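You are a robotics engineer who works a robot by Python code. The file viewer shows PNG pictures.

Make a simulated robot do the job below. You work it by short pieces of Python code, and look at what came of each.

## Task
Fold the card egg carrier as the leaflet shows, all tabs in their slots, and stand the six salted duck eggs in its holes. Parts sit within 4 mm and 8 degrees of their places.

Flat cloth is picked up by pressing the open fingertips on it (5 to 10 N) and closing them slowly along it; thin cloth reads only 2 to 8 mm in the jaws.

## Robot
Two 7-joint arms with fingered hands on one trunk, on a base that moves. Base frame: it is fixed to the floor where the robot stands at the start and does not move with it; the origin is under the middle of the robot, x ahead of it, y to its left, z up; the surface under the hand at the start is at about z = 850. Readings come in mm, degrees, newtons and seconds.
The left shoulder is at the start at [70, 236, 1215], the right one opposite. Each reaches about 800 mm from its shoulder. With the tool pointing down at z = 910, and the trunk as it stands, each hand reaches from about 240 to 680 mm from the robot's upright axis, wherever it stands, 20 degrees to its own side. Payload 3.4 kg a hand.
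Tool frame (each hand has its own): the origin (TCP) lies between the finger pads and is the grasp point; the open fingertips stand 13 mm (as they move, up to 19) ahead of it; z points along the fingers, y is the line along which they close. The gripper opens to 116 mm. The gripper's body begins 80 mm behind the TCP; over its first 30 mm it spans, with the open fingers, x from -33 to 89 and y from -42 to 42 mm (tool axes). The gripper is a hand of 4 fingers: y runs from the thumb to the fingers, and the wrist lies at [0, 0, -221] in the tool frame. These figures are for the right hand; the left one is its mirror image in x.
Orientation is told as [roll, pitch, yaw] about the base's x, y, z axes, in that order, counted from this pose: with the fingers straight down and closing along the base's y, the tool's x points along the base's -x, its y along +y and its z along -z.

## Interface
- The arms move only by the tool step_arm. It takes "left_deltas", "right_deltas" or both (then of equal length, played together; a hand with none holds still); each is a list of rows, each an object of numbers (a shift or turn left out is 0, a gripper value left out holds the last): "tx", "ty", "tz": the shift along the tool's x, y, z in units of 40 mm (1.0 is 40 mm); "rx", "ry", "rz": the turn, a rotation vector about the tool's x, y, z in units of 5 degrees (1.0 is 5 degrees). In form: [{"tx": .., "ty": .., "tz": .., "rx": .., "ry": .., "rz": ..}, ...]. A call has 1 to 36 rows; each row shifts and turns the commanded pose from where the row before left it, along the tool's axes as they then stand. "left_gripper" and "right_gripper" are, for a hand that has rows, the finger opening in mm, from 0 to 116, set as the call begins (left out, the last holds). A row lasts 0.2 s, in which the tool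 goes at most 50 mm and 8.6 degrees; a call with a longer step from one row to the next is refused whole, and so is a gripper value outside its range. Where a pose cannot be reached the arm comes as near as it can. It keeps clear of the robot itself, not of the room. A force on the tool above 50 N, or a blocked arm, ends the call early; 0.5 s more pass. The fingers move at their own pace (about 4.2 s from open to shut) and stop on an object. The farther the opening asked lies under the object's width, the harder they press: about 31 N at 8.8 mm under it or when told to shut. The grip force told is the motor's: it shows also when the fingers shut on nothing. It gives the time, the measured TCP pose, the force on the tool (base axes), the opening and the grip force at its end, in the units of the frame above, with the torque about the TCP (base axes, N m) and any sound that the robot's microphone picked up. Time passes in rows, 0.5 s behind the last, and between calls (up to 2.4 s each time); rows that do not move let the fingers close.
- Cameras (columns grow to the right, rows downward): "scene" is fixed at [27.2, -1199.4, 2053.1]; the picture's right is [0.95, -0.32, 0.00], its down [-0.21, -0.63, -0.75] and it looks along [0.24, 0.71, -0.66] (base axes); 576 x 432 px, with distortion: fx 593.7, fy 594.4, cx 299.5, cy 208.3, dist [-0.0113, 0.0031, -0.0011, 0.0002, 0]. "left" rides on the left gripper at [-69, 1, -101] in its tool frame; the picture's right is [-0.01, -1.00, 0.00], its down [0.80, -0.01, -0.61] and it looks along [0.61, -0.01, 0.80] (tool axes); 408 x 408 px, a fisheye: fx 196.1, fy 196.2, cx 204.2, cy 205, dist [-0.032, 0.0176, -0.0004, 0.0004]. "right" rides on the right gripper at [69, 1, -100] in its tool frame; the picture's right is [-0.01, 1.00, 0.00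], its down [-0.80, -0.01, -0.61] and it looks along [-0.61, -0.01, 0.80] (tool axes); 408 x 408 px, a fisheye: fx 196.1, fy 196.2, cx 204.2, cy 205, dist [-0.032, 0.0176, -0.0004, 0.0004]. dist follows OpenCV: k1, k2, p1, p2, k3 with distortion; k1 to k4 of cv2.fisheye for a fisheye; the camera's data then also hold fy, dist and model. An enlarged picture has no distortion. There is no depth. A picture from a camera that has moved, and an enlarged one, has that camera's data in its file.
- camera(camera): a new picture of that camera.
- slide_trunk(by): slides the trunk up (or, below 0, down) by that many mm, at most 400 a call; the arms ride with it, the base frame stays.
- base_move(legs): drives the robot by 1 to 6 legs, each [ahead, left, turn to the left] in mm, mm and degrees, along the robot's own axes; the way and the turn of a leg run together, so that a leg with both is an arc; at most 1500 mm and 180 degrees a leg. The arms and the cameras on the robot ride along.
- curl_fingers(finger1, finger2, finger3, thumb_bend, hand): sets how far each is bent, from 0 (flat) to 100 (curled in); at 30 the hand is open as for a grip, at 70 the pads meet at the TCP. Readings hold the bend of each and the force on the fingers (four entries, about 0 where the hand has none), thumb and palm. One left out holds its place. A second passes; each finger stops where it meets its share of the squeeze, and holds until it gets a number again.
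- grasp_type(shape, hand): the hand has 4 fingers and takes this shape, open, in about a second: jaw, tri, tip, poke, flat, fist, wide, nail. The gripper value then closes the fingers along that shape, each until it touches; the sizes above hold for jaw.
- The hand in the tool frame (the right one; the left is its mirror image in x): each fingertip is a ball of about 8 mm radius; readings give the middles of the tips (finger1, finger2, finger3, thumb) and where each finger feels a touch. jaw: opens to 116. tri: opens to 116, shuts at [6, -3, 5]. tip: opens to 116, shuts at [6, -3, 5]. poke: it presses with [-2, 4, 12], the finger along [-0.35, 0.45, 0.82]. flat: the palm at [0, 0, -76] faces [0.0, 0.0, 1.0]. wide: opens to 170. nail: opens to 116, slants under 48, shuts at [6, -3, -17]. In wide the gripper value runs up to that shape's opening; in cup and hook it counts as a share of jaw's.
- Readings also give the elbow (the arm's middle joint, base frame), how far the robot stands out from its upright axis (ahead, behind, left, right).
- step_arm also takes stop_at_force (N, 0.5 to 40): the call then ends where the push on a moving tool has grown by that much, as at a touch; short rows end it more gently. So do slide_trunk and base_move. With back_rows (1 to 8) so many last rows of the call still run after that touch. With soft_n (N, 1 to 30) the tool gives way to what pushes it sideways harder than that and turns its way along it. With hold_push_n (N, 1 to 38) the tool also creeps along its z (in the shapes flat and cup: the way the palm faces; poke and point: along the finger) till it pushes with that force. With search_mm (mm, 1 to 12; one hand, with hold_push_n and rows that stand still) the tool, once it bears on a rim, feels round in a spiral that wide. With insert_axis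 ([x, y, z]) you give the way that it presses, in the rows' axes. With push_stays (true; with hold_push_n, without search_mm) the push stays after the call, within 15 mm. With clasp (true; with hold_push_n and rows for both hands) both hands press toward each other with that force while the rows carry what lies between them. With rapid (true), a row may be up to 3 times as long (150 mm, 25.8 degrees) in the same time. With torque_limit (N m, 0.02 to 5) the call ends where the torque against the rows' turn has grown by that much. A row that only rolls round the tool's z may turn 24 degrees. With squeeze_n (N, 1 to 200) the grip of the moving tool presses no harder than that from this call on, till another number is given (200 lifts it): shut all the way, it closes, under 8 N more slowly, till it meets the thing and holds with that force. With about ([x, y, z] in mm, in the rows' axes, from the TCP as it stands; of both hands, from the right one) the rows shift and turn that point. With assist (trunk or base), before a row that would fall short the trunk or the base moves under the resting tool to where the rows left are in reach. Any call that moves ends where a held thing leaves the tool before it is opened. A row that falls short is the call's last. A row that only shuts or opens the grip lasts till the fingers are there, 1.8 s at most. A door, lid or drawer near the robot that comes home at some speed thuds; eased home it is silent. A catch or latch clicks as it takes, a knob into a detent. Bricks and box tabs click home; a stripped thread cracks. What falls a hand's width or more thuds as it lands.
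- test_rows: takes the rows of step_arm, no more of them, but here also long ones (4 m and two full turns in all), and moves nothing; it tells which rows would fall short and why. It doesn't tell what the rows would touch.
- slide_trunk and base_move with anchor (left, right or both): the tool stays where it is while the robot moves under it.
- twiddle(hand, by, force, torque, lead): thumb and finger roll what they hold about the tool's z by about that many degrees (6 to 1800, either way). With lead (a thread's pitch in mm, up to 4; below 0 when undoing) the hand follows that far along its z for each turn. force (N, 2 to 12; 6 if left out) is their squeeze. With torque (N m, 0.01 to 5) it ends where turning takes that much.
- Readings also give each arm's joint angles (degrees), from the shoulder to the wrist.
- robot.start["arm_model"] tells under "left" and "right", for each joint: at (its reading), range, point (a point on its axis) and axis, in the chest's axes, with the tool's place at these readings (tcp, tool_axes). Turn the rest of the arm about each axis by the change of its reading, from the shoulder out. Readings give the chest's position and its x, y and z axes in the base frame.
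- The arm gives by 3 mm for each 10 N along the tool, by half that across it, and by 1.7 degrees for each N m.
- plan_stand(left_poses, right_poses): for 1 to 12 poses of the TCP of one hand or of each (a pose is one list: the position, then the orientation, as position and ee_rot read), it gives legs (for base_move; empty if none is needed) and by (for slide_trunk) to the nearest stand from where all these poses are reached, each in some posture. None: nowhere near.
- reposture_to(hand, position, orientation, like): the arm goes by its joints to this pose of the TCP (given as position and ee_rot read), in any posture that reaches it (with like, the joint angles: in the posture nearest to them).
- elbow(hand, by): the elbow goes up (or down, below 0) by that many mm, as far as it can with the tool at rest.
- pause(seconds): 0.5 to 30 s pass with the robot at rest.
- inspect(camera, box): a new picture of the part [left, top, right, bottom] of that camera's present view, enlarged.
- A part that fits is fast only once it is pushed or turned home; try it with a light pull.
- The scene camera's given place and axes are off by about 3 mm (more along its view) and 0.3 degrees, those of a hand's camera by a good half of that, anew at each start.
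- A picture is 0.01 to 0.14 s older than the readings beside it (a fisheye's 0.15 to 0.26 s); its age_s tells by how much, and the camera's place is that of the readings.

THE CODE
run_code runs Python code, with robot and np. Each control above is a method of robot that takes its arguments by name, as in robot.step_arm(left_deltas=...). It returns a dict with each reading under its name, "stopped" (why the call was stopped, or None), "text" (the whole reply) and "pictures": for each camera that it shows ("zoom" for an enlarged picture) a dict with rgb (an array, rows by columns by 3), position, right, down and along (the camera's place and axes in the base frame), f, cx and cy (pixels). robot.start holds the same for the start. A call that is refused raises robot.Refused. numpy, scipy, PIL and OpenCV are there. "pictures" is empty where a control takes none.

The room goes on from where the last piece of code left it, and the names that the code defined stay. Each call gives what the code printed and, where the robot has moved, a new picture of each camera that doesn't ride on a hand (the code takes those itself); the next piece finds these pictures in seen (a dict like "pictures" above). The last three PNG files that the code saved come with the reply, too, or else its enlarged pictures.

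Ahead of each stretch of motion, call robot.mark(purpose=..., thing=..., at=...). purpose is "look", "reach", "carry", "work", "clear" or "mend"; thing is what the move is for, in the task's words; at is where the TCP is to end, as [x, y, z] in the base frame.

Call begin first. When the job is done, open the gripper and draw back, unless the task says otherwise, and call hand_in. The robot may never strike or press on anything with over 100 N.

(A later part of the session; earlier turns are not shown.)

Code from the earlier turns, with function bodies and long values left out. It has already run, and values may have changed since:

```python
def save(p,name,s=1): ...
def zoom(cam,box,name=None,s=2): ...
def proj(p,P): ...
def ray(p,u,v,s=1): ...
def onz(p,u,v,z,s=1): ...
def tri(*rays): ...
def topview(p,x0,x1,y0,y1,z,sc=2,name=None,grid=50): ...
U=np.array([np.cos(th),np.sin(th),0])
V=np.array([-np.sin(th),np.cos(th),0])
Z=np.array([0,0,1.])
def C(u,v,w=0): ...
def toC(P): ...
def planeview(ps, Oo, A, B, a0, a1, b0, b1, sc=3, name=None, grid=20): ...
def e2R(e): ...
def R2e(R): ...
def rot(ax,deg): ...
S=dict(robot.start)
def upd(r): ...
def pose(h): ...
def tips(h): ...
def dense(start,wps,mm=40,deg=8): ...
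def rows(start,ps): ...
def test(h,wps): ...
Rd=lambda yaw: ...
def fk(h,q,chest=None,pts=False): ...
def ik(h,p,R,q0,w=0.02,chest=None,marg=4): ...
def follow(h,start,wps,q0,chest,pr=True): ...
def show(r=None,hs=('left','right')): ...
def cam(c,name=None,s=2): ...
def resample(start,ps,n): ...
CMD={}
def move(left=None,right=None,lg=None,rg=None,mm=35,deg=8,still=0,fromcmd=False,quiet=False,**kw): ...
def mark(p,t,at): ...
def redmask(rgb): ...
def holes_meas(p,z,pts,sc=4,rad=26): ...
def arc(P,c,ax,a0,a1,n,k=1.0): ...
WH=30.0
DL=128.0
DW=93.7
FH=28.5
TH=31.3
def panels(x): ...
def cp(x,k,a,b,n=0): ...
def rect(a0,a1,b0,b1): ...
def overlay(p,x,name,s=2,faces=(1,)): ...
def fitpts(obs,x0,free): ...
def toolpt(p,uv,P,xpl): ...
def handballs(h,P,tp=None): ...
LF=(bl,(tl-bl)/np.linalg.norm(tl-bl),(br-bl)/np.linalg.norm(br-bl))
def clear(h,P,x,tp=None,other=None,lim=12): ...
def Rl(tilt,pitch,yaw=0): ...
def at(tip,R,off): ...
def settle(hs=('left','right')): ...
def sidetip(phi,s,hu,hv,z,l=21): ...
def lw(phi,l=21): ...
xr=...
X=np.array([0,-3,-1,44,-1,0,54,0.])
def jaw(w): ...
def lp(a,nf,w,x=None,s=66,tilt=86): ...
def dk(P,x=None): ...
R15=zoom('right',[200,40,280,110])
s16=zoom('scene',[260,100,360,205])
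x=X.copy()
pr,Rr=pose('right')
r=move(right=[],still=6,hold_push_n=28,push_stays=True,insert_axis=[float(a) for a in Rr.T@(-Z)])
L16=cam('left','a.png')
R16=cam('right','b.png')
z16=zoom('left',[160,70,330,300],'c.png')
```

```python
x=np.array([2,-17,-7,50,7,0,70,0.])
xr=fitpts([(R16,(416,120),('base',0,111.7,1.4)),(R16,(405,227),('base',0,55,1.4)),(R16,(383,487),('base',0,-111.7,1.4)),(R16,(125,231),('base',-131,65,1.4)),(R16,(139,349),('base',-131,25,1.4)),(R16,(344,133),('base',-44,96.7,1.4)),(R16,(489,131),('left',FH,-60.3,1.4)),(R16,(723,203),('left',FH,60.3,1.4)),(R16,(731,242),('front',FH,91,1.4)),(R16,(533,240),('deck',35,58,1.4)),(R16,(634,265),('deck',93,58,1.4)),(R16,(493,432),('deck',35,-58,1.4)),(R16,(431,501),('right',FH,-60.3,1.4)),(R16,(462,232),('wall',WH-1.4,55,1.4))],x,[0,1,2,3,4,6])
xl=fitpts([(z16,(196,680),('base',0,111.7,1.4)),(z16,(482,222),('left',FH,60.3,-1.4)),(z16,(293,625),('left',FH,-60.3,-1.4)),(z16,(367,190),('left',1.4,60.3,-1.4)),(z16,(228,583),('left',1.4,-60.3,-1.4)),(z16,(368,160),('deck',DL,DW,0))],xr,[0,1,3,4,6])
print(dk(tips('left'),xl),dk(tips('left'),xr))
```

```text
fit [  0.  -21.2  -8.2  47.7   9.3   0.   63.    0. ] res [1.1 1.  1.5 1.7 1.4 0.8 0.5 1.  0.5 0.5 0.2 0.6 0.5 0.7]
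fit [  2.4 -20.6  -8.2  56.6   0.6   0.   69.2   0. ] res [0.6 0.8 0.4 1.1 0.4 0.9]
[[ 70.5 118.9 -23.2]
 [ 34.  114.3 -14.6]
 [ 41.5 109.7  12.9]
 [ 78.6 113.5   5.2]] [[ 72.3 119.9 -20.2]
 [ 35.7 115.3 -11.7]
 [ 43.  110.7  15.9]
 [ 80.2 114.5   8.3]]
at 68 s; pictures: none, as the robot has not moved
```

```python
X=np.array([1,-21,-8.2,44,-1,0,54,0.])
def lp(a,nf,w,x=None,s=66,tilt=86):
    x=X if x is None else x
    R=Rl(tilt,x[3]+x[4],x[2]); return at(cp(x,'deck',s,DW-a,nf),R,[0,-(w/2+8),5])
mark('work','card egg carrier (crease the left flap)',lp(12,19,14)[0])
r=move(left=[lp(-29,13,14)+(4,),lp(-20,15,14),lp(-14,18,14),lp(-8,19,14),lp(0,19,14),lp(12,19,14)+(4,)],mm=6,still=2); settle()
print(dk(tips('left')))
x=xr.copy(); x[3]=43;x[4]=2; x[6]=141
z15=zoom('left',[140,70,280,240],'b.png'); R15=zoom('right',[210,50,310,140]); overlay(R15,x,'c.png')
```

```text
stopped: None t 71.7
{'left_mean force': [-1.05, 3.32, 0.18], 'left_touch': [[-18.9, 7.7, 4.0], None, [21.3, -12.9, 12.3], None], 'right_mean force': [1.75, -4.01, 27.0], 'right_still pressing with': 28, 'right_touch': [None, None, [-18.0, -74.1, 8.4], [20.2, -73.7, 9.7]], "left joints allow a turn about the tool's z of": [20.0, -340.0]}
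left C [83.2 57.8 72.2] rot [-86.4, -43.1, 15.9] F(uvz) [0.3 4.4 0.1] M [0.02, 0.03, -0.08] w 14.1 gf 0.0 ff [0.4, 0.1, 3.0, 0.1, 0.0, 0.0]
right C [-62.7   0.   63.3] rot [50.7, -0.1, -65.6] F(uvz) [-1.2 -4.7 27.1] M [-0.38, 1.07, 0.21] w 115.5 gf 0.0 ff [0.1, 0.1, 3.9, 0.0, 23.2, 0.0]
[[ 87.4  85.6 -12.7]
 [ 49.   85.  -12. ]
 [ 48.9  82.9  18. ]
 [ 87.2  83.4  18.4]]
at 72 s; pictures: scene, b.png, c.png
```

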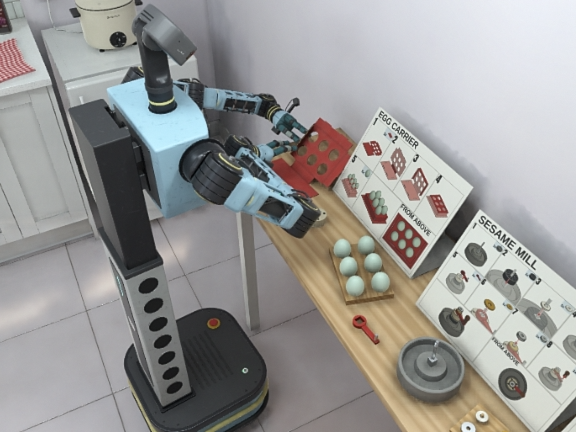

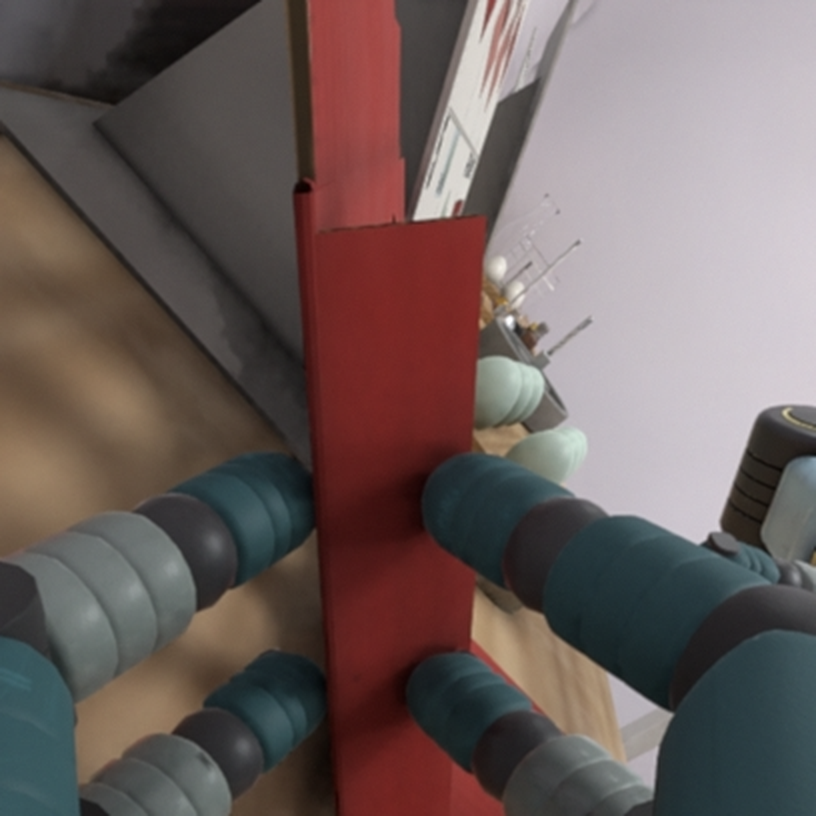

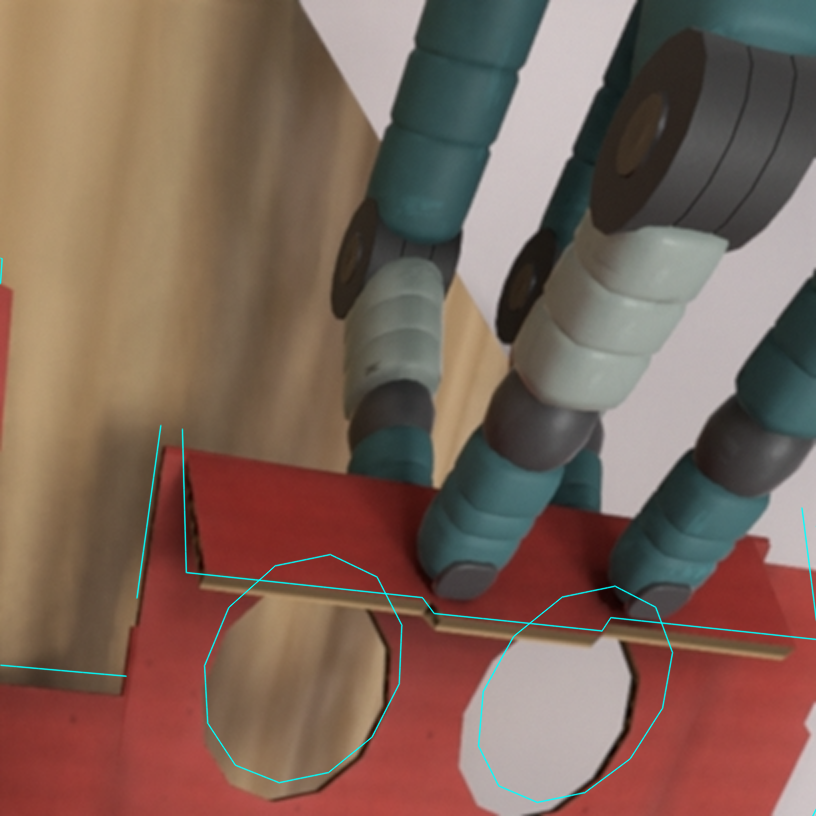

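```python
xr=fitpts([(R15,(12,291),('base',0,111.7,1.4)),(R15,(124,695),('wall',WH-1.4,55,1.4)),(R15,(167,447),('deck',0,DW+1.4,1.4)),(R15,(203,575),('left',FH,-60.3,-1.4)),(R15,(794,649),('left',FH,60.3,-1.4)),(R15,(768,539),('deck',DL,DW+1.4,1.4)),(R15,(270,801),('deck',35,38,1.4)),(R15,(203,715),('deck',15,58,1.4)),(R15,(390,650),('deck',55,58,1.4)),(R15,(638,682),('deck',113,58,1.4))],x,[0,1,2,3,4,6])
xl=fitpts([(z15,(485,215),('left',FH,60.3,-1.4)),(z15,(318,232),('left',0,60.3,-1.4)),(z15,(304,187),('deck',DL,DW,0))],xr,[1,4,6])
```

```text
fit [  3.3 -25.5  -7.1  42.5  -1.8   0.  135.1   0. ] res [1.  0.2 1.  1.4 2.4 4.5 2.1 5.9 8.2 5.6]
fit [  3.3 -37.8  -7.1  42.5  -1.2   0.  127.7   0. ] res [0.7 0.3 1. ]
at 72 s; pictures: none, as the robot has not moved
```

```python
pL,RL=CMD['left']
r=move(left=[(pL+RL[:,2]*3,RL)],mm=1.5,lg=10,still=2,fromcmd=True); settle()
print(dk(tips('left')))
z17=zoom('left',[140,70,280,240],'b.png'); R17=zoom('right',[210,50,330,160],'c.png')
```

```text
stopped: None t 73.2
{'left_mean force': [0.49, 1.99, 1.09], 'left_touch': [[-18.0, 1.1, 1.5], [19.5, 1.9, 1.1], [18.4, -2.6, 4.6], [-18.9, -4.3, 4.4]], 'right_mean force': [-0.28, -3.22, 27.36], 'right_still pressing with': 28, 'right_touch': [None, None, [-18.9, -74.5, 8.8], [18.8, -73.8, 10.5]], "left joints allow a turn about the tool's z of": [20.0, -340.0]}
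left C [82.6 53.3 68.5] rot [-86.5, -43.2, 16.1] F(uvz) [1.6 2.4 1. ] M [0.01, -0.02, 0.01] w 11.1 gf 6.2 ff [3.6, 5.0, 4.2, 0.1, 3.5, 0.1]
right C [-62.8  -0.1  63. ] rot [50.6, 0.0, -65.6] F(uvz) [-1.8 -3.3 27.6] M [-0.47, 1.07, 0.16] w 115.6 gf 0.1 ff [0.0, 0.0, 7.4, 0.0, 19.4, 0.0]
[[87.8 82.8 -4.5]
 [49.1 83.5 -5.9]
 [48.4 80.5 11.1]
 [87.1 81.1 11.7]]
at 73 s; pictures: scene, b.png, c.png
```

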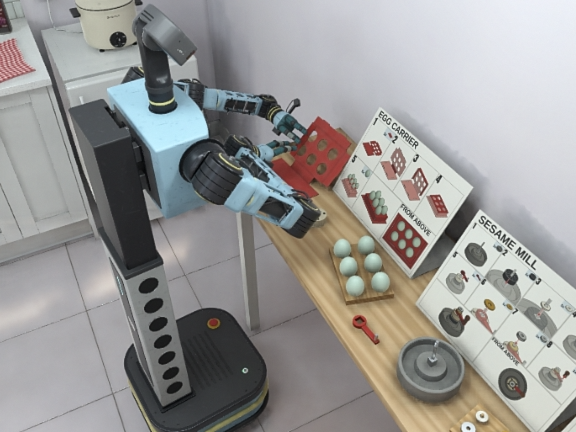

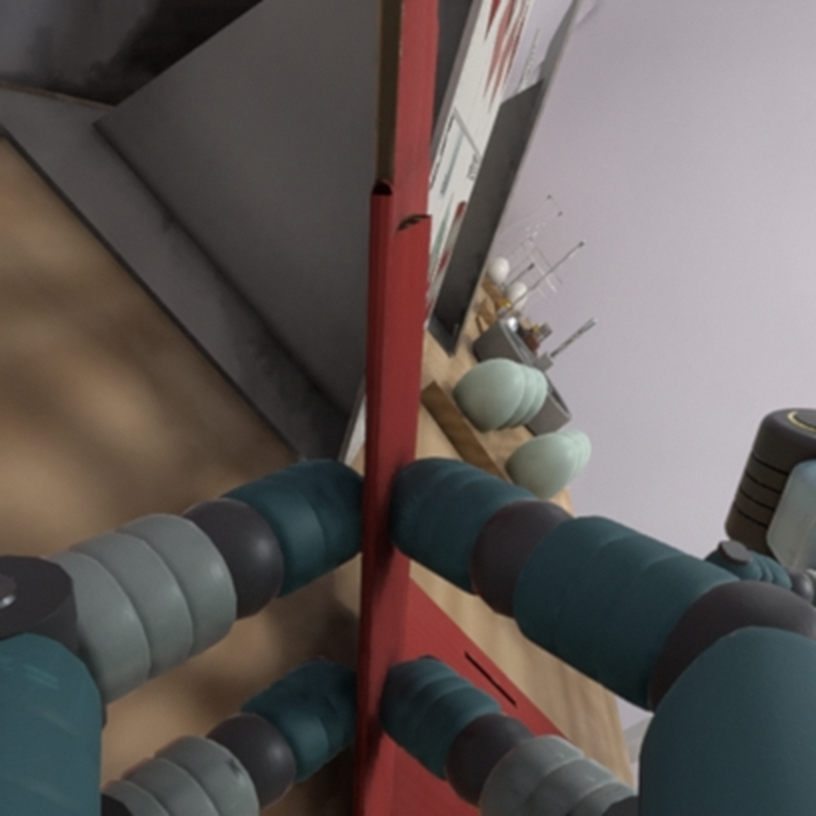

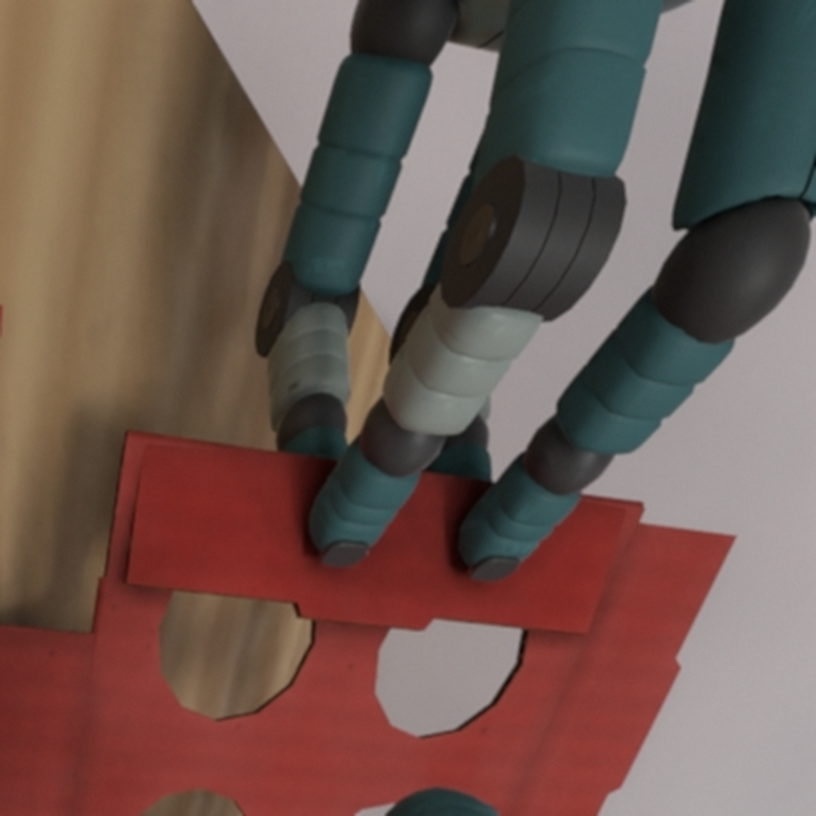

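```python
pL,RL=pose('left')
mark('clear','card egg carrier (left flap)',pL-RL[:,2]*42)
r=move(left=[(pL-RL[:,2]*1,RL,0.5),(pL-RL[:,2]*12-RL[:,1]*2,RL,6),(pL-RL[:,2]*42-RL[:,1]*2,RL,10)],lg=36,still=1); settle()
print(dk(tips('left')))
z18=zoom('left',[140,70,280,240],'b.png'); R18=zoom('right',[200,50,320,160],'c.png'); s18=zoom('scene',[260,100,360,205],'a.png')
```

```text
stopped: None t 76.8
{'right_still pressing with': 28, 'right_touch': [None, None, [-18.4, -73.9, 9.4], [19.2, -74.2, 10.0]], "left joints allow a turn about the tool's z of": [20.0, -340.0]}
left C [84.2 96.6 72.7] rot [-86.5, -43.1, 16.1] F(uvz) [-0.2 -0.4 -0.2] M [0.01, -0.02, -0.01] w 36.3 gf 0.1 ff [0.0, 0.0, 0.0, 0.0, 0.0, 0.0]
right C [-63.7   0.5  63.8] rot [50.4, 0.1, -65.7] F(uvz) [-2.3 -1.  28.5] M [-0.49, 1.19, 0.01] w 116.0 gf 0.0 ff [0.0, 0.1, 10.4, 0.0, 18.2, 0.1]
[[ 85.1 126.5 -18.9]
 [ 47.5 125.7 -18.9]
 [ 47.6 121.   33.2]
 [ 85.3 122.2  32.8]]
at 77 s; pictures: scene, b.png, c.png, a.png
```

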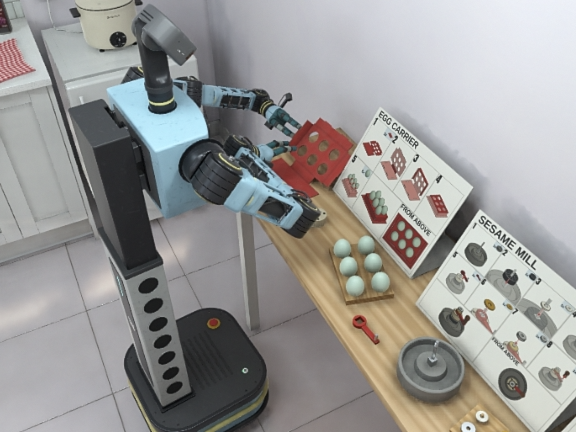

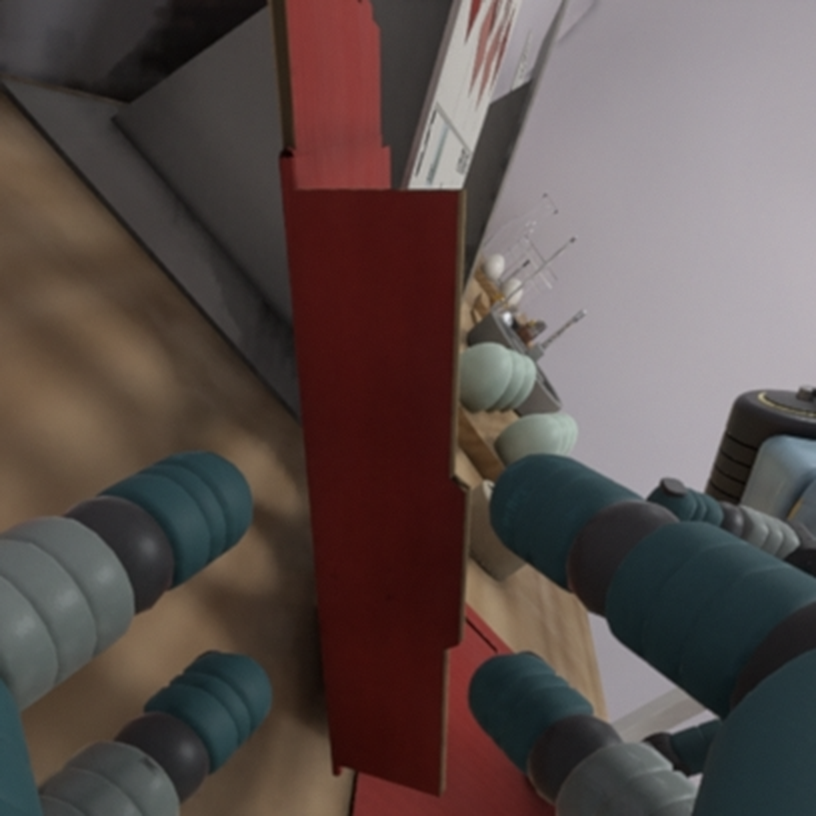

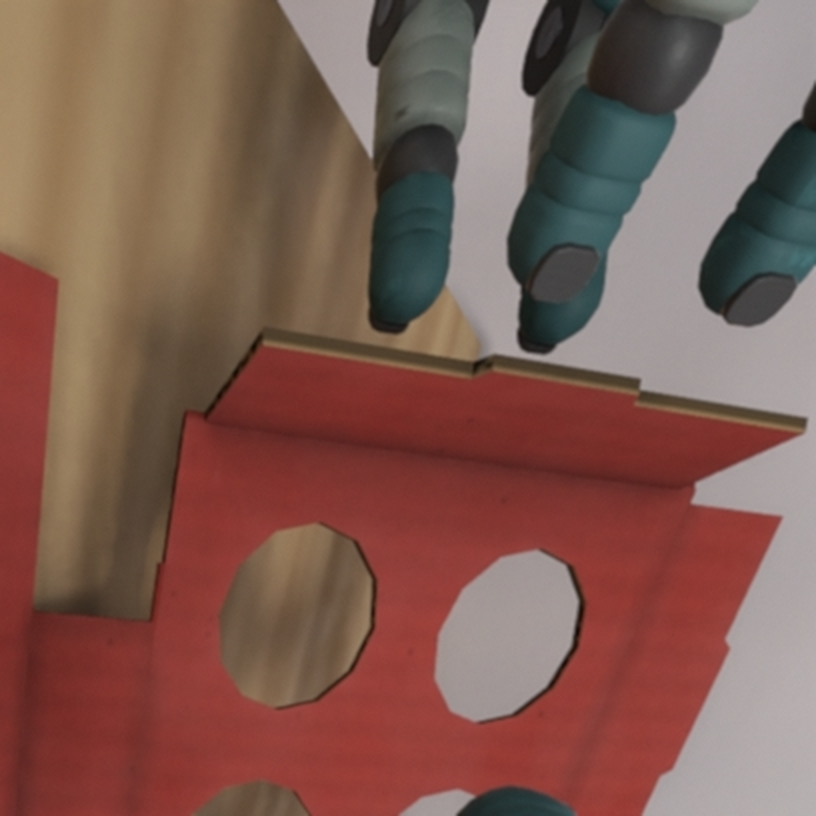

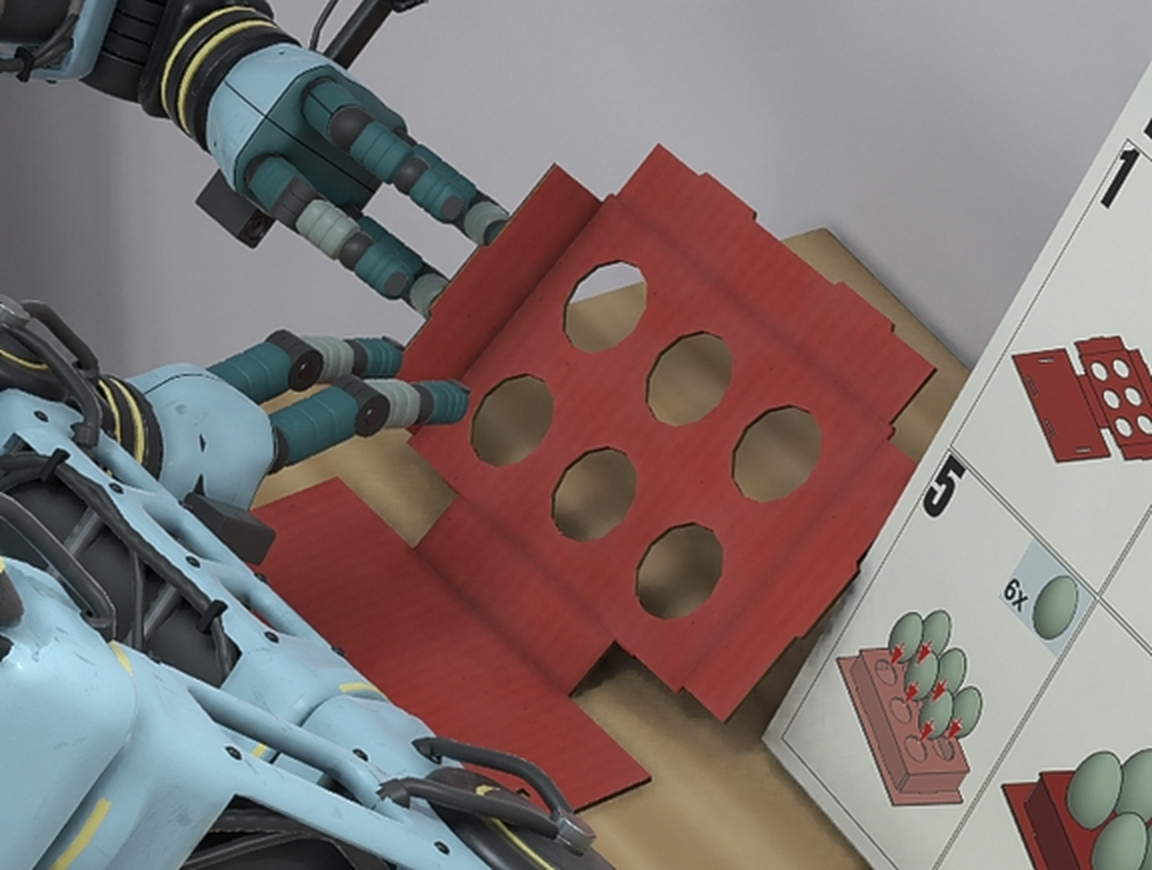

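```python
x=np.array([2,-25,-8,38,-1,0,64,0.])
xr=fitpts([(R18,(59,281),('base',0,111.7,1.4)),(R18,(35,613),('base',0,55,1.4)),(R18,(152,621),('wall',WH-1.4,55,1.4)),(R18,(187,411),('deck',0,DW+1.4,1.4)),(R18,(263,328),('left',FH,-60.3,-1.4)),(R18,(264,345),('left',FH,-60.3,1.4)),(R18,(806,419),('left',FH,60.3,-1.4)),(R18,(804,432),('left',FH,60.3,1.4)),(R18,(781,517),('front',FH,91,1.4)),(R18,(277,709),('deck',35,38,1.4)),(R18,(319,522),('deck',35,78,1.4)),(R18,(541,549),('deck',93,78,1.4)),(R18,(479,723),('deck',93,38,1.4))],x,[0,1,2,3,4,6])
xs=fitpts([(s18,(651,777),('base',0,-111.7,1.4)),(s18,(612,641),('wall',WH,-55,1.4)),(s18,(724,721),('right',FH,-60.3,1.4)),(s18,(935,370),('front',FH,-91,1.4)),(s18,(658,143),('front',FH,91,1.4)),(s18,(555,164),('left',FH,60.3,1.4)),(s18,(415,548),('base',0,55,1.4)),(s18,(455,494),('wall',WH,55,1.4)),(s18,(338,478),('base',0,111.7,1.4))],x,[0,1,2,3,4,6])
def leafclear(x):
    P=np.array([cp(x,'right',TH if abs(b)<17 else FH,b) for b in np.linspace(-60,60,41)]); d=P-LF[0]
    return np.linalg.norm(d-np.clip(d@LF[1],0,302)[:,None]*LF[1]-np.clip(d@LF[2],0,422)[:,None]*LF[2],axis=1).min(), (d@LF[2]).max()
print(leafclear(xs))
zoom('right',[190,190,290,290],'a.png');
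```

```text
fit [  1.  -23.1  -9.   38.9   1.8   0.   69.    0. ] res [0.2 0.3 0.3 0.2 0.1 0.3 0.1 0.3 0.2 0.3 0.5 0.3 0.3]
fit [  3.4 -16.3  -9.1  42.9  -2.6   0.   65.4   0. ] res [0.3 1.5 1.3 1.  0.8 0.  1.3 1.  0.6]
(np.float64(0.37180348226016796), np.float64(9.250156608375152))
at 77 s; pictures: a.png
```

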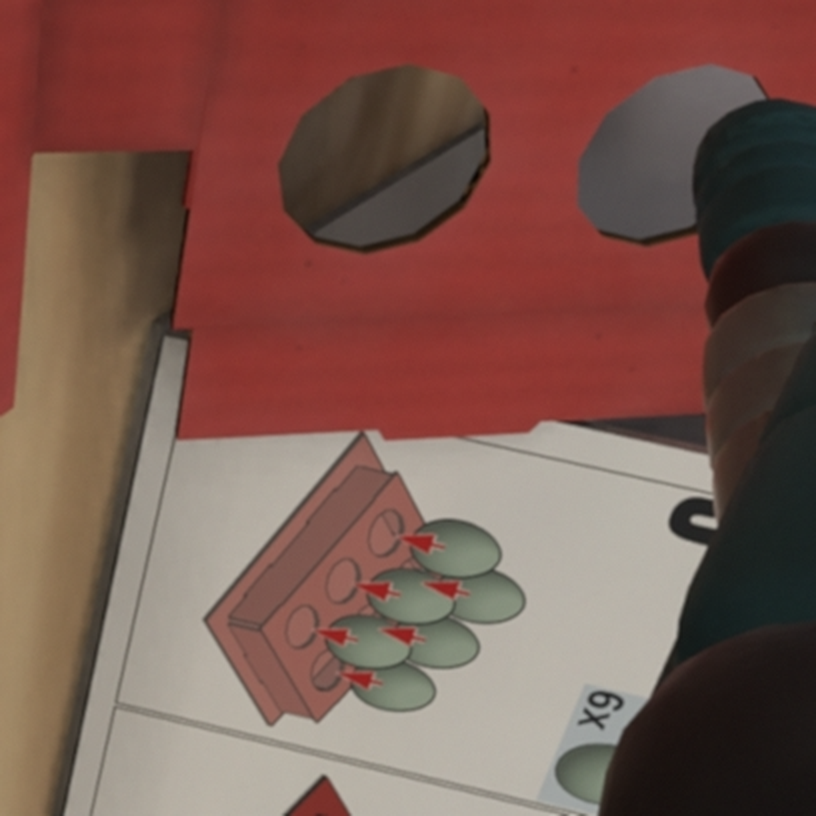

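```python
X=np.array([1,-21,-9,39,1.5,0,68,0.])
def jaw(w): d=w/2+8; return np.array([[-19,d,6],[19,d,6],[19,-d,6],[-19,-d,6.]])
J6=jaw(60); oth=handballs('right',pose('right'))
def XD(D,hr=0,hf=0):
    x=X.copy(); x[4]=1.5+(D-40.5)*0.2; x[3]=D-x[4]; x[7]=hr; x[5]=hf; return x
plan=[(at(cp(X,'deck',100,122,-19),Rl(80,28,-2),jaw(48)[1]),X),(at(cp(X,'deck',142,110,-19),Rl(72,14,4),J6[1]),X),(at(cp(X,'deck',143,74,-17),Rl(72,12,4),J6[1]),X)]
for D in np.linspace(48,92,7):
    f=(D-40)/52; x=XD(D); plan.append((at(cp(x,'deck',143,72-22*f,-9.4),Rl(72-30*f,12-24*f,4-16*f),J6[1]),x))
x=XD(92)
plan.append((at(cp(x,'deck',132,0,-9.4),Rl(20,-8,-15),J6[1]),x))
plan.append((at(cp(x,'deck',121,-38,-9.4),Rl(-3,-3,-14),J6[1]),x))
p0=pose('left')
for P,x in plan:
    for Q in dense(p0,[P],30): print('   ',clear('left',Q,x,J6,oth,9))
    print(toC(P[0]),x[3]+x[4],dk(P[0]+J6@P[1].T,x)[2]); p0=P
for D in (96,98,100,102,104): print(D,dk(tips('right'),XD(D))[:2].tolist())
```

```text
left:f4_d0.0 8.3
    left:f3_d0.0 8.8
[131.9  82.3 106.6] 40.5 [116.2 106.   47.2]
    
    
    
[169.7  59.8 137.7] 40.5 [178.6  83.2  42. ]
    front:f2_d0.0 8.6
    deck:f2_d0.5 7.7 front:f2_d0.4 4.9
[165.   24.4 139.5] 40.5 [181.8  47.7  42.8]
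    deck:f2_d0.6 2.6 front:f2_d0.5 -4.7 left:f2_d0.6 5.9
[147.7  18.7 160.5] 48.0 [191.5  38.   40.5]
    deck:f2_d0.6 4.5 front:f2_d0.5 -5.8 left:f2_d0.6 8.1
[133.6  14.8 173.2] 55.333333333333336 [198.1  30.7  29.7]
    deck:f2_d0.5 7.7 front:f2_d0.6 -6.7
[117.4  11.1 183.5] 62.666666666666664 [201.9  23.2  18.4]
    deck:f2_d0.0 8.3 front:f2_d0.7 -5.9
[ 99.4   7.6 191.2] 70.0 [202.9  15.6   7.2]
    deck:f2_d0.0 8.3 front:f2_d0.7 -4.1
[ 79.9   4.2 196.2] 77.33333333333334 [201.4   8.   -3.1]
    deck:f2_d0.0 8.3 front:f2_d0.8 -0.6
[ 59.1   1.  198.4] 84.66666666666666 [197.7   0.4 -11.9]
    deck:f2_d0.0 8.3 front:f2_d0.0 0.0
[ 37.4  -2.  197.7] 92.0 [192.4  -7.  -18.7]
    deck:f2_d0.0 4.9 front:f2_d0.0 -0.1
    deck:f2_d0.0 2.4 front:f2_d0.0 -0.0
    deck:f2_d0.0 0.8 front:f3_d0.0 -3.0
[ 22.7 -60.6 177.2] 92.0 [157.9 -71.4  -6.4]
    deck:f2_d0.0 0.2 front:f3_d0.0 -4.5
    deck:f3_d0.0 -1.4 front:f3_d0.0 0.5 right:f3_d0.0 -2.0
    deck:f2_d0.0 0.0 front:f2_d0.1 0.5 right:f3_d0.1 -7.0
[  14.6 -101.9  153.4] 92.0 [ 117.3 -113.6   -2.4]
96 [[85.43627868823164, 38.60634969755498, 21.877055468869617], [84.65707712159256, 1.3348551901246155, 13.730980211352303]]
98 [[85.94790461176409, 38.606349697554975, 18.068496314444847], [84.88488378707802, 1.3348551901246077, 9.954577168380329]]
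100 [[86.32062734044456, 38.60634969755498, 14.245816612848484], [84.97508238484059, 1.3348551901246215, 6.173939138862809]]
102 [[86.55404870621277, 38.60634969755499, 10.413912199804528], [84.927618958954, 1.3348551901246242, 2.3939107372223423]]
104 [[86.6479419218547, 38.60634969755498, 6.577689753603139], [84.74260893705585, 1.334855190124619, -1.380664561179925]]
at 77 s; pictures: none, as the robot has not moved
```

```python
Rf2=rot(Z,-9)@rot(V,-52)@Rd(24-90)
tg=at(cp(X,'base',-94.5,-10,0)+np.array([0,0,13.5]),Rf2,[0,-66,5])
mark('mend','card egg carrier (hold its base down)',tg[0]-3*Z)
pr,Rr=pose('right')
r=move(right=[(pr+12*Z,Rr)],mm=6); settle(); print(toC(tips('right')))
if toC(tips('right'))[2:,2].min()>12:
    r=move(right=[(tg[0]+1.5*Z,Rf2)],mm=10,deg=3,still=1); settle(); print(toC(tips('right')))
    print(dk(tips('right'),XD(94)))
R19=cam('right'); overlay(R19,xr,'a.png')
```

```text
stopped: None t 77.9
{'right_touch': [None, None, None, [18.1, -78.5, 7.0]], "right joints allow a turn about the tool's z of": [130.0, -250.0]}
left C [84.8 96.2 71.8] rot [-86.5, -43.0, 16.1] F(uvz) [-0.4  0.6 -0.2] M [-0.03, -0.04, -0.01] w 36.3 gf 0.1 ff [0.0, 0.0, 0.1, 0.1, 0.0, 0.0]
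right C [-59.9   1.7  67.5] rot [51.9, -0.2, -65.8] F(uvz) [ 0.2 -0.2  2.6] M [-0.01, 0.06, -0.02] w 114.7 gf 0.0 ff [0.0, 0.0, 0.0, 0.0, 3.0, 0.1]
[[ -17.9   21.2  115.5]
 [ -15.6  -16.9  115.7]
 [-101.4  -18.     9.9]
 [-104.    20.3    8.8]]
at 78 s; pictures: scene, a.png
```

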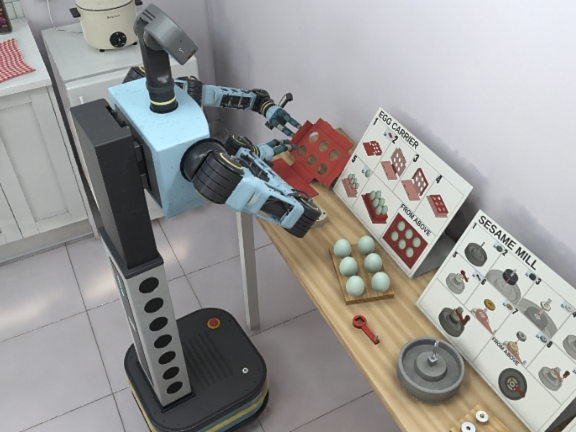

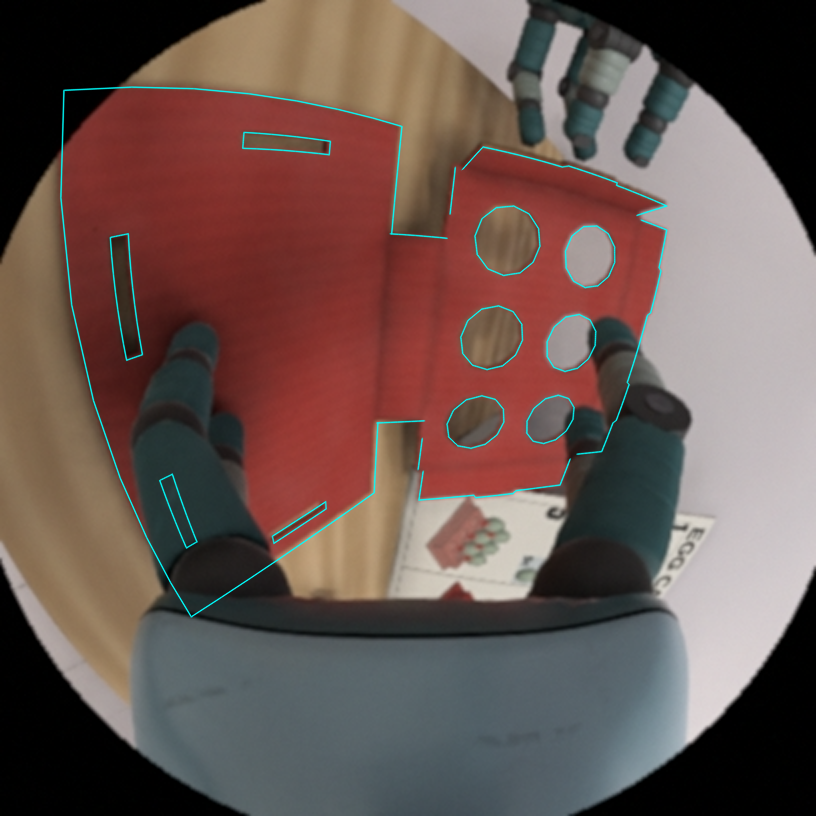

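```python
pr,Rr=pose('right')
r=move(right=[(pr+7*Z,Rr,4),(tg[0]+5*Z,Rf2)],mm=10,deg=3,still=1); settle(); print(toC(tips('right')))
print(dk(tips('right'),XD(94)))
R19=cam('right'); overlay(R19,xr,'a.png')
```

```text
stopped: None t 79.6
{"right joints allow a turn about the tool's z of": [120.0, -280.0]}
left C [84.9 95.7 71.8] rot [-86.5, -43.0, 16.1] F(uvz) [-0.3 -0.1  0. ] M [0.0, -0.02, -0.05] w 36.3 gf 0.0 ff [0.0, 0.0, 0.0, 0.1, 0.1, 0.0]
right C [-57.6 -21.8  74.3] rot [51.9, 0.1, -75.0] F(uvz) [ 0.  -0.2  0.7] M [0.0, 0.01, 0.0] w 114.8 gf 0.1 ff [0.0, 0.0, 0.0, 0.0, 0.0, 0.0]
[[-11.7  -8.7 123.4]
 [-15.6 -46.7 123.5]
 [-96.2 -34.3  18.1]
 [-91.8   3.7  19.8]]
[[ 95.2  10.1  12.1]
 [ 95.2 -28.   10. ]
 [ -4.3 -28.3  98.7]
 [ -2.5   9.9 100.2]]
at 80 s; pictures: scene, a.png
```

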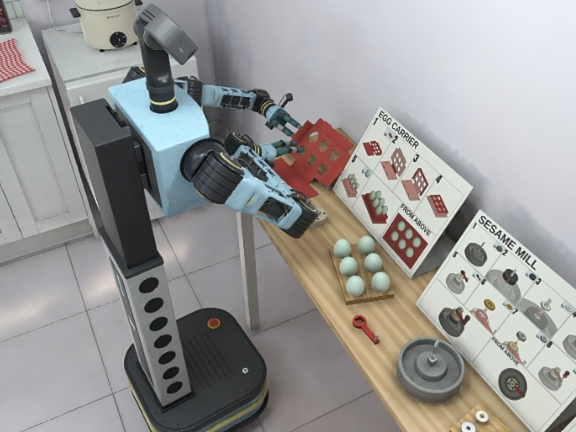

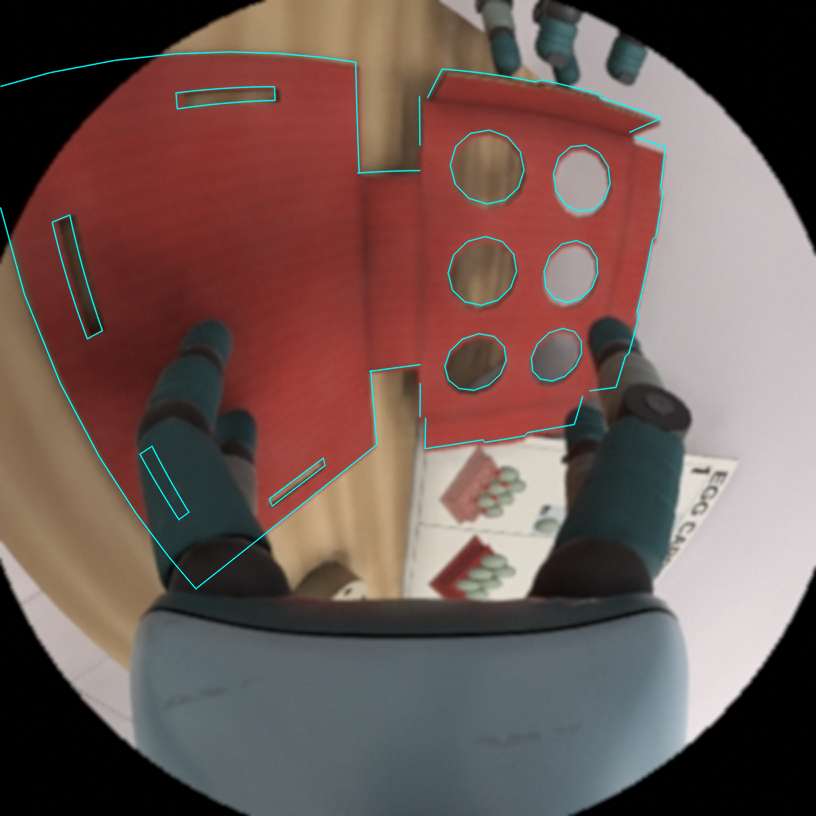

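```python
pr,Rr=pose('right')
r=move(right=[(pr-8*Z-2.5*V+1*U,Rr)],mm=4,quiet=True)
r=move(right=[],still=8,hold_push_n=28,push_stays=True,insert_axis=[float(a) for a in Rr.T@(-Z)]); settle()
print(dk(tips('right'),XD(96))[:2])
plan=plan[:10]; x=XD(92)
plan.append((at(cp(x,'deck',133,0,-9.4),Rl(20,-8,-6),J6[1]),x))
plan.append((at(cp(x,'deck',121,-32,-9.4),Rl(4,-3,-3),J6[1]),x))
plan.append((at(cp(x,'deck',104,-34,-9.4),Rl(0,-2,-4),J6[1]),x))
w=[p for p,x in plan]
test('left',w); follow('left',pose('left'),w[-3:],S['left_joint angles'],None);
def rw(phi,l,x):
    x=x.copy(); x[7]=phi; f=min(phi,125)/125
    return at(cp(x,'right',l,100-64,-9.4),Rl(0,-1+18*f,-11-20*f),J6[2]),x
oth=handballs('right',pose('right'))
for ph,l in ((0,26),(30,23),(60,21),(90,22),(115,22),(130,22)):
    P,x=rw(ph,l,XD(96)); print(ph,clear('left',P,x,J6,oth,20))
test('left',w+[rw(ph,22,XD(96))[0] for ph in (0,60,130)])
```

```text
stopped: None t 83.0
{'left_mean force': [0.02, 0.17, 0.24], 'right_mean force': [-1.49, -1.81, 23.65], 'right_still pressing with': 28, 'right_touch': [None, None, [-21.4, -70.2, 11.2], [17.1, -70.8, 11.2]], "right joints allow a turn about the tool's z of": [120.0, -270.0]}
left C [84.1 95.9 72.8] rot [-86.6, -43.1, 16.1] F(uvz) [-0.2  0.4  0.1] M [0.0, -0.07, 0.05] w 36.3 gf 0.1 ff [0.1, 0.1, 0.0, 0.0, 0.0, 0.0]
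right C [-57.1 -23.9  62.6] rot [50.7, 0.6, -75.0] F(uvz) [ 3.  -2.3 31.8] M [-0.03, 1.02, 0.15] w 115.4 gf 0.1 ff [0.0, 0.0, 7.4, 0.0, 24.1, 0.0]
[[ 82.7   7.5   8.4]
 [ 82.3 -30.6   6.3]]
left every row is in reach
left fingertips at the last pose, as now bent (base frame): [[565.0, 206.0, 986.0], [529.0, 193.0, 988.0], [547.0, 144.0, 987.0], [583.0, 157.0, 986.0]]
   left [ 28.5 -58.3 178.2] [ 94.7  24.2 -93.6  75.8 -67.2  77.8 -35.9] err 0.0 elbow [ 289.2  451.  1236.3]
   left [ 23.6 -92.7 158. ] [  98.4    8.4 -100.4   67.4  -74.2   82.7  -26.4] err 0.0 elbow [ 319.6  382.5 1251.8]
   left [ 22.9 -95.5 138.8] [  97.4    4.7 -102.8   64.6  -76.1   83.3  -26.6] err 0.0 elbow [ 325.   365.5 1246. ]
0 deck:f2_d0.0 2.6 front:f2_d0.6 5.0 right:f3_d0.0 -0.0 other:f2_d0.0 2.5
30 deck:f2_d0.0 -3.8 front:f2_p -2.9 right:f3_d0.0 0.0 other:f2_d0.0 -2.0
60 deck:f2_d0.6 -7.7 front:f2_p -10.4 right:f3_d0.0 -0.0 other:f2_d0.0 -7.0
90 deck:f2_d0.6 -10.6 front:f2_d1.0 -11.9 right:f3_d0.0 -0.0 other:f2_d0.0 -10.5
115 deck:f2_d0.6 -8.9 front:f2_p -10.7 right:f3_d0.0 0.0 other:f2_d0.0 -6.6
130 deck:f2_d0.7 -6.5 front:f2_p -11.9 right:f3_d0.0 0.0 other:f2_d0.0 -2.3
left every row is in reach
left fingertips at the last pose, as now bent (base frame): [[543.0, 202.0, 992.0], [507.0, 206.0, 981.0], [501.0, 155.0, 980.0], [537.0, 150.0, 992.0]]
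at 83 s; pictures: scene
```

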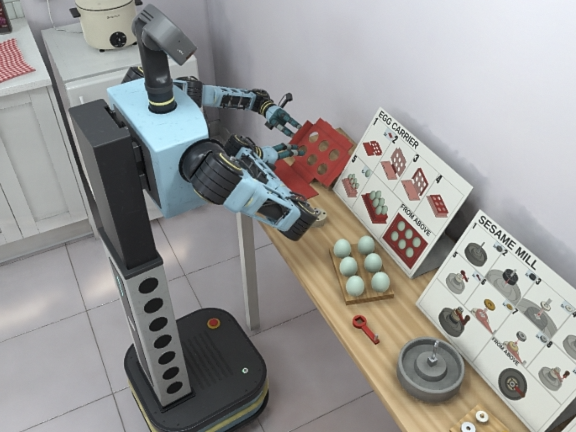

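```python
def rw(phi,l,x):
    x=x.copy(); x[7]=phi; f=min(phi,125)/125
    return at(cp(x,'right',l,100-64,-9.4),Rl(-4*f,6*f,-13-45*np.sin(np.radians(min(phi,90)))),J6[2]),x
for ph,l in ((0,26),(15,25),(30,23),(60,21),(90,22),(115,22),(130,22)):
    P,x=rw(ph,l,XD(95)); print(ph,clear('left',P,x,J6,oth,20))
test('left',w+[rw(ph,22,XD(95))[0] for ph in (0,30,60,90,130)])
```

```text
0 deck:f2_d0.0 5.3 front:f2_d0.6 7.0 right:f3_d0.0 -0.0 other:f2_d0.0 5.6
15 deck:f2_d0.0 13.7 front:f2_p 16.7 right:f3_d0.0 0.0 other:f2_d0.0 13.0
30 deck:f3_d0.0 15.4 front:f3_p 15.9 right:f3_d0.0 -0.0
60 deck:f3_d0.0 13.6 front:f3_p 12.4 right:f3_d0.0 -0.0
90 deck:f3_d0.0 14.5 front:f3_p 13.0 right:f3_d0.0 0.0
115 deck:f3_d0.0 14.5 front:f3_p 14.8 right:f3_d0.0 -0.0
130 deck:f4_d0.0 12.3 front:f4_p 12.4 right:f3_d0.0 0.0
left every row is in reach
left fingertips at the last pose, as now bent (base frame): [[568.0, 176.0, 990.0], [537.0, 197.0, 986.0], [508.0, 153.0, 981.0], [539.0, 132.0, 986.0]]
at 83 s; pictures: scene
```

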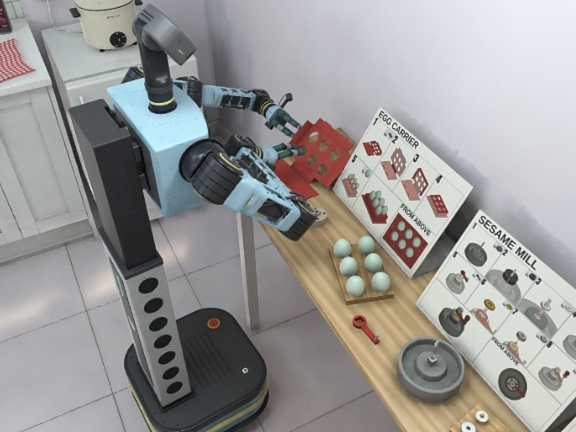

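```python
mark('reach','card egg carrier (right flap)',w[-1][0])
r=move(left=[w[0]+(12,)]+w[1:],lg=60,mm=22,still=1); settle()
x=XD(92); print(dk(tips('left'),x),S['left_fingertips'])
L20=cam('left'); R20=cam('right'); s20=zoom('scene',[255,100,355,205])
overlay(L20,x,'a.png'); overlay(R20,x+np.array([0,-2,0,0,0,0,0,0]),'b.png'); overlay(s20,x+np.array([2.4,4.7,0,0,0,0,0,0]),'c.png')
```

```text
stopped: None t 88.9
{'left_touch': [None, [28.0, 52.6, -43.6], None, None], 'right_still pressing with': 28, 'right_touch': [None, None, [-20.4, -74.2, 10.7], [17.3, -74.1, 10.2]], "left joints allow a turn about the tool's z of": [140.0, -210.0]}
left C [ 24.1 -96.4 138.7] rot [0.1, 2.1, 20.2] F(uvz) [0.  0.  0.2] M [-0.01, 0.04, 0.01] w 59.5 gf 0.0 ff [0.0, 0.4, 0.0, 0.1, 0.1, 0.0]
right C [-57.8 -23.4  64.5] rot [50.9, 0.2, -75.2] F(uvz) [ 1.4  1.6 27. ] M [-0.43, 0.93, -0.13] w 115.4 gf 0.0 ff [0.0, 0.1, 20.4, 0.0, 7.0, 0.1]
[[ 104.8  -31.7  -45.2]
 [ 105.9  -34.1   -6.8]
 [ 106.1 -110.1  -13.4]
 [ 104.  -107.   -51.7]] [[-19.2, 37.3, 3.3], [19.3, 38.5, 5.0], [19.7, -37.8, 4.6], [-18.8, -38.2, 3.9]]
at 89 s; pictures: scene, a.png, b.png, c.png
```

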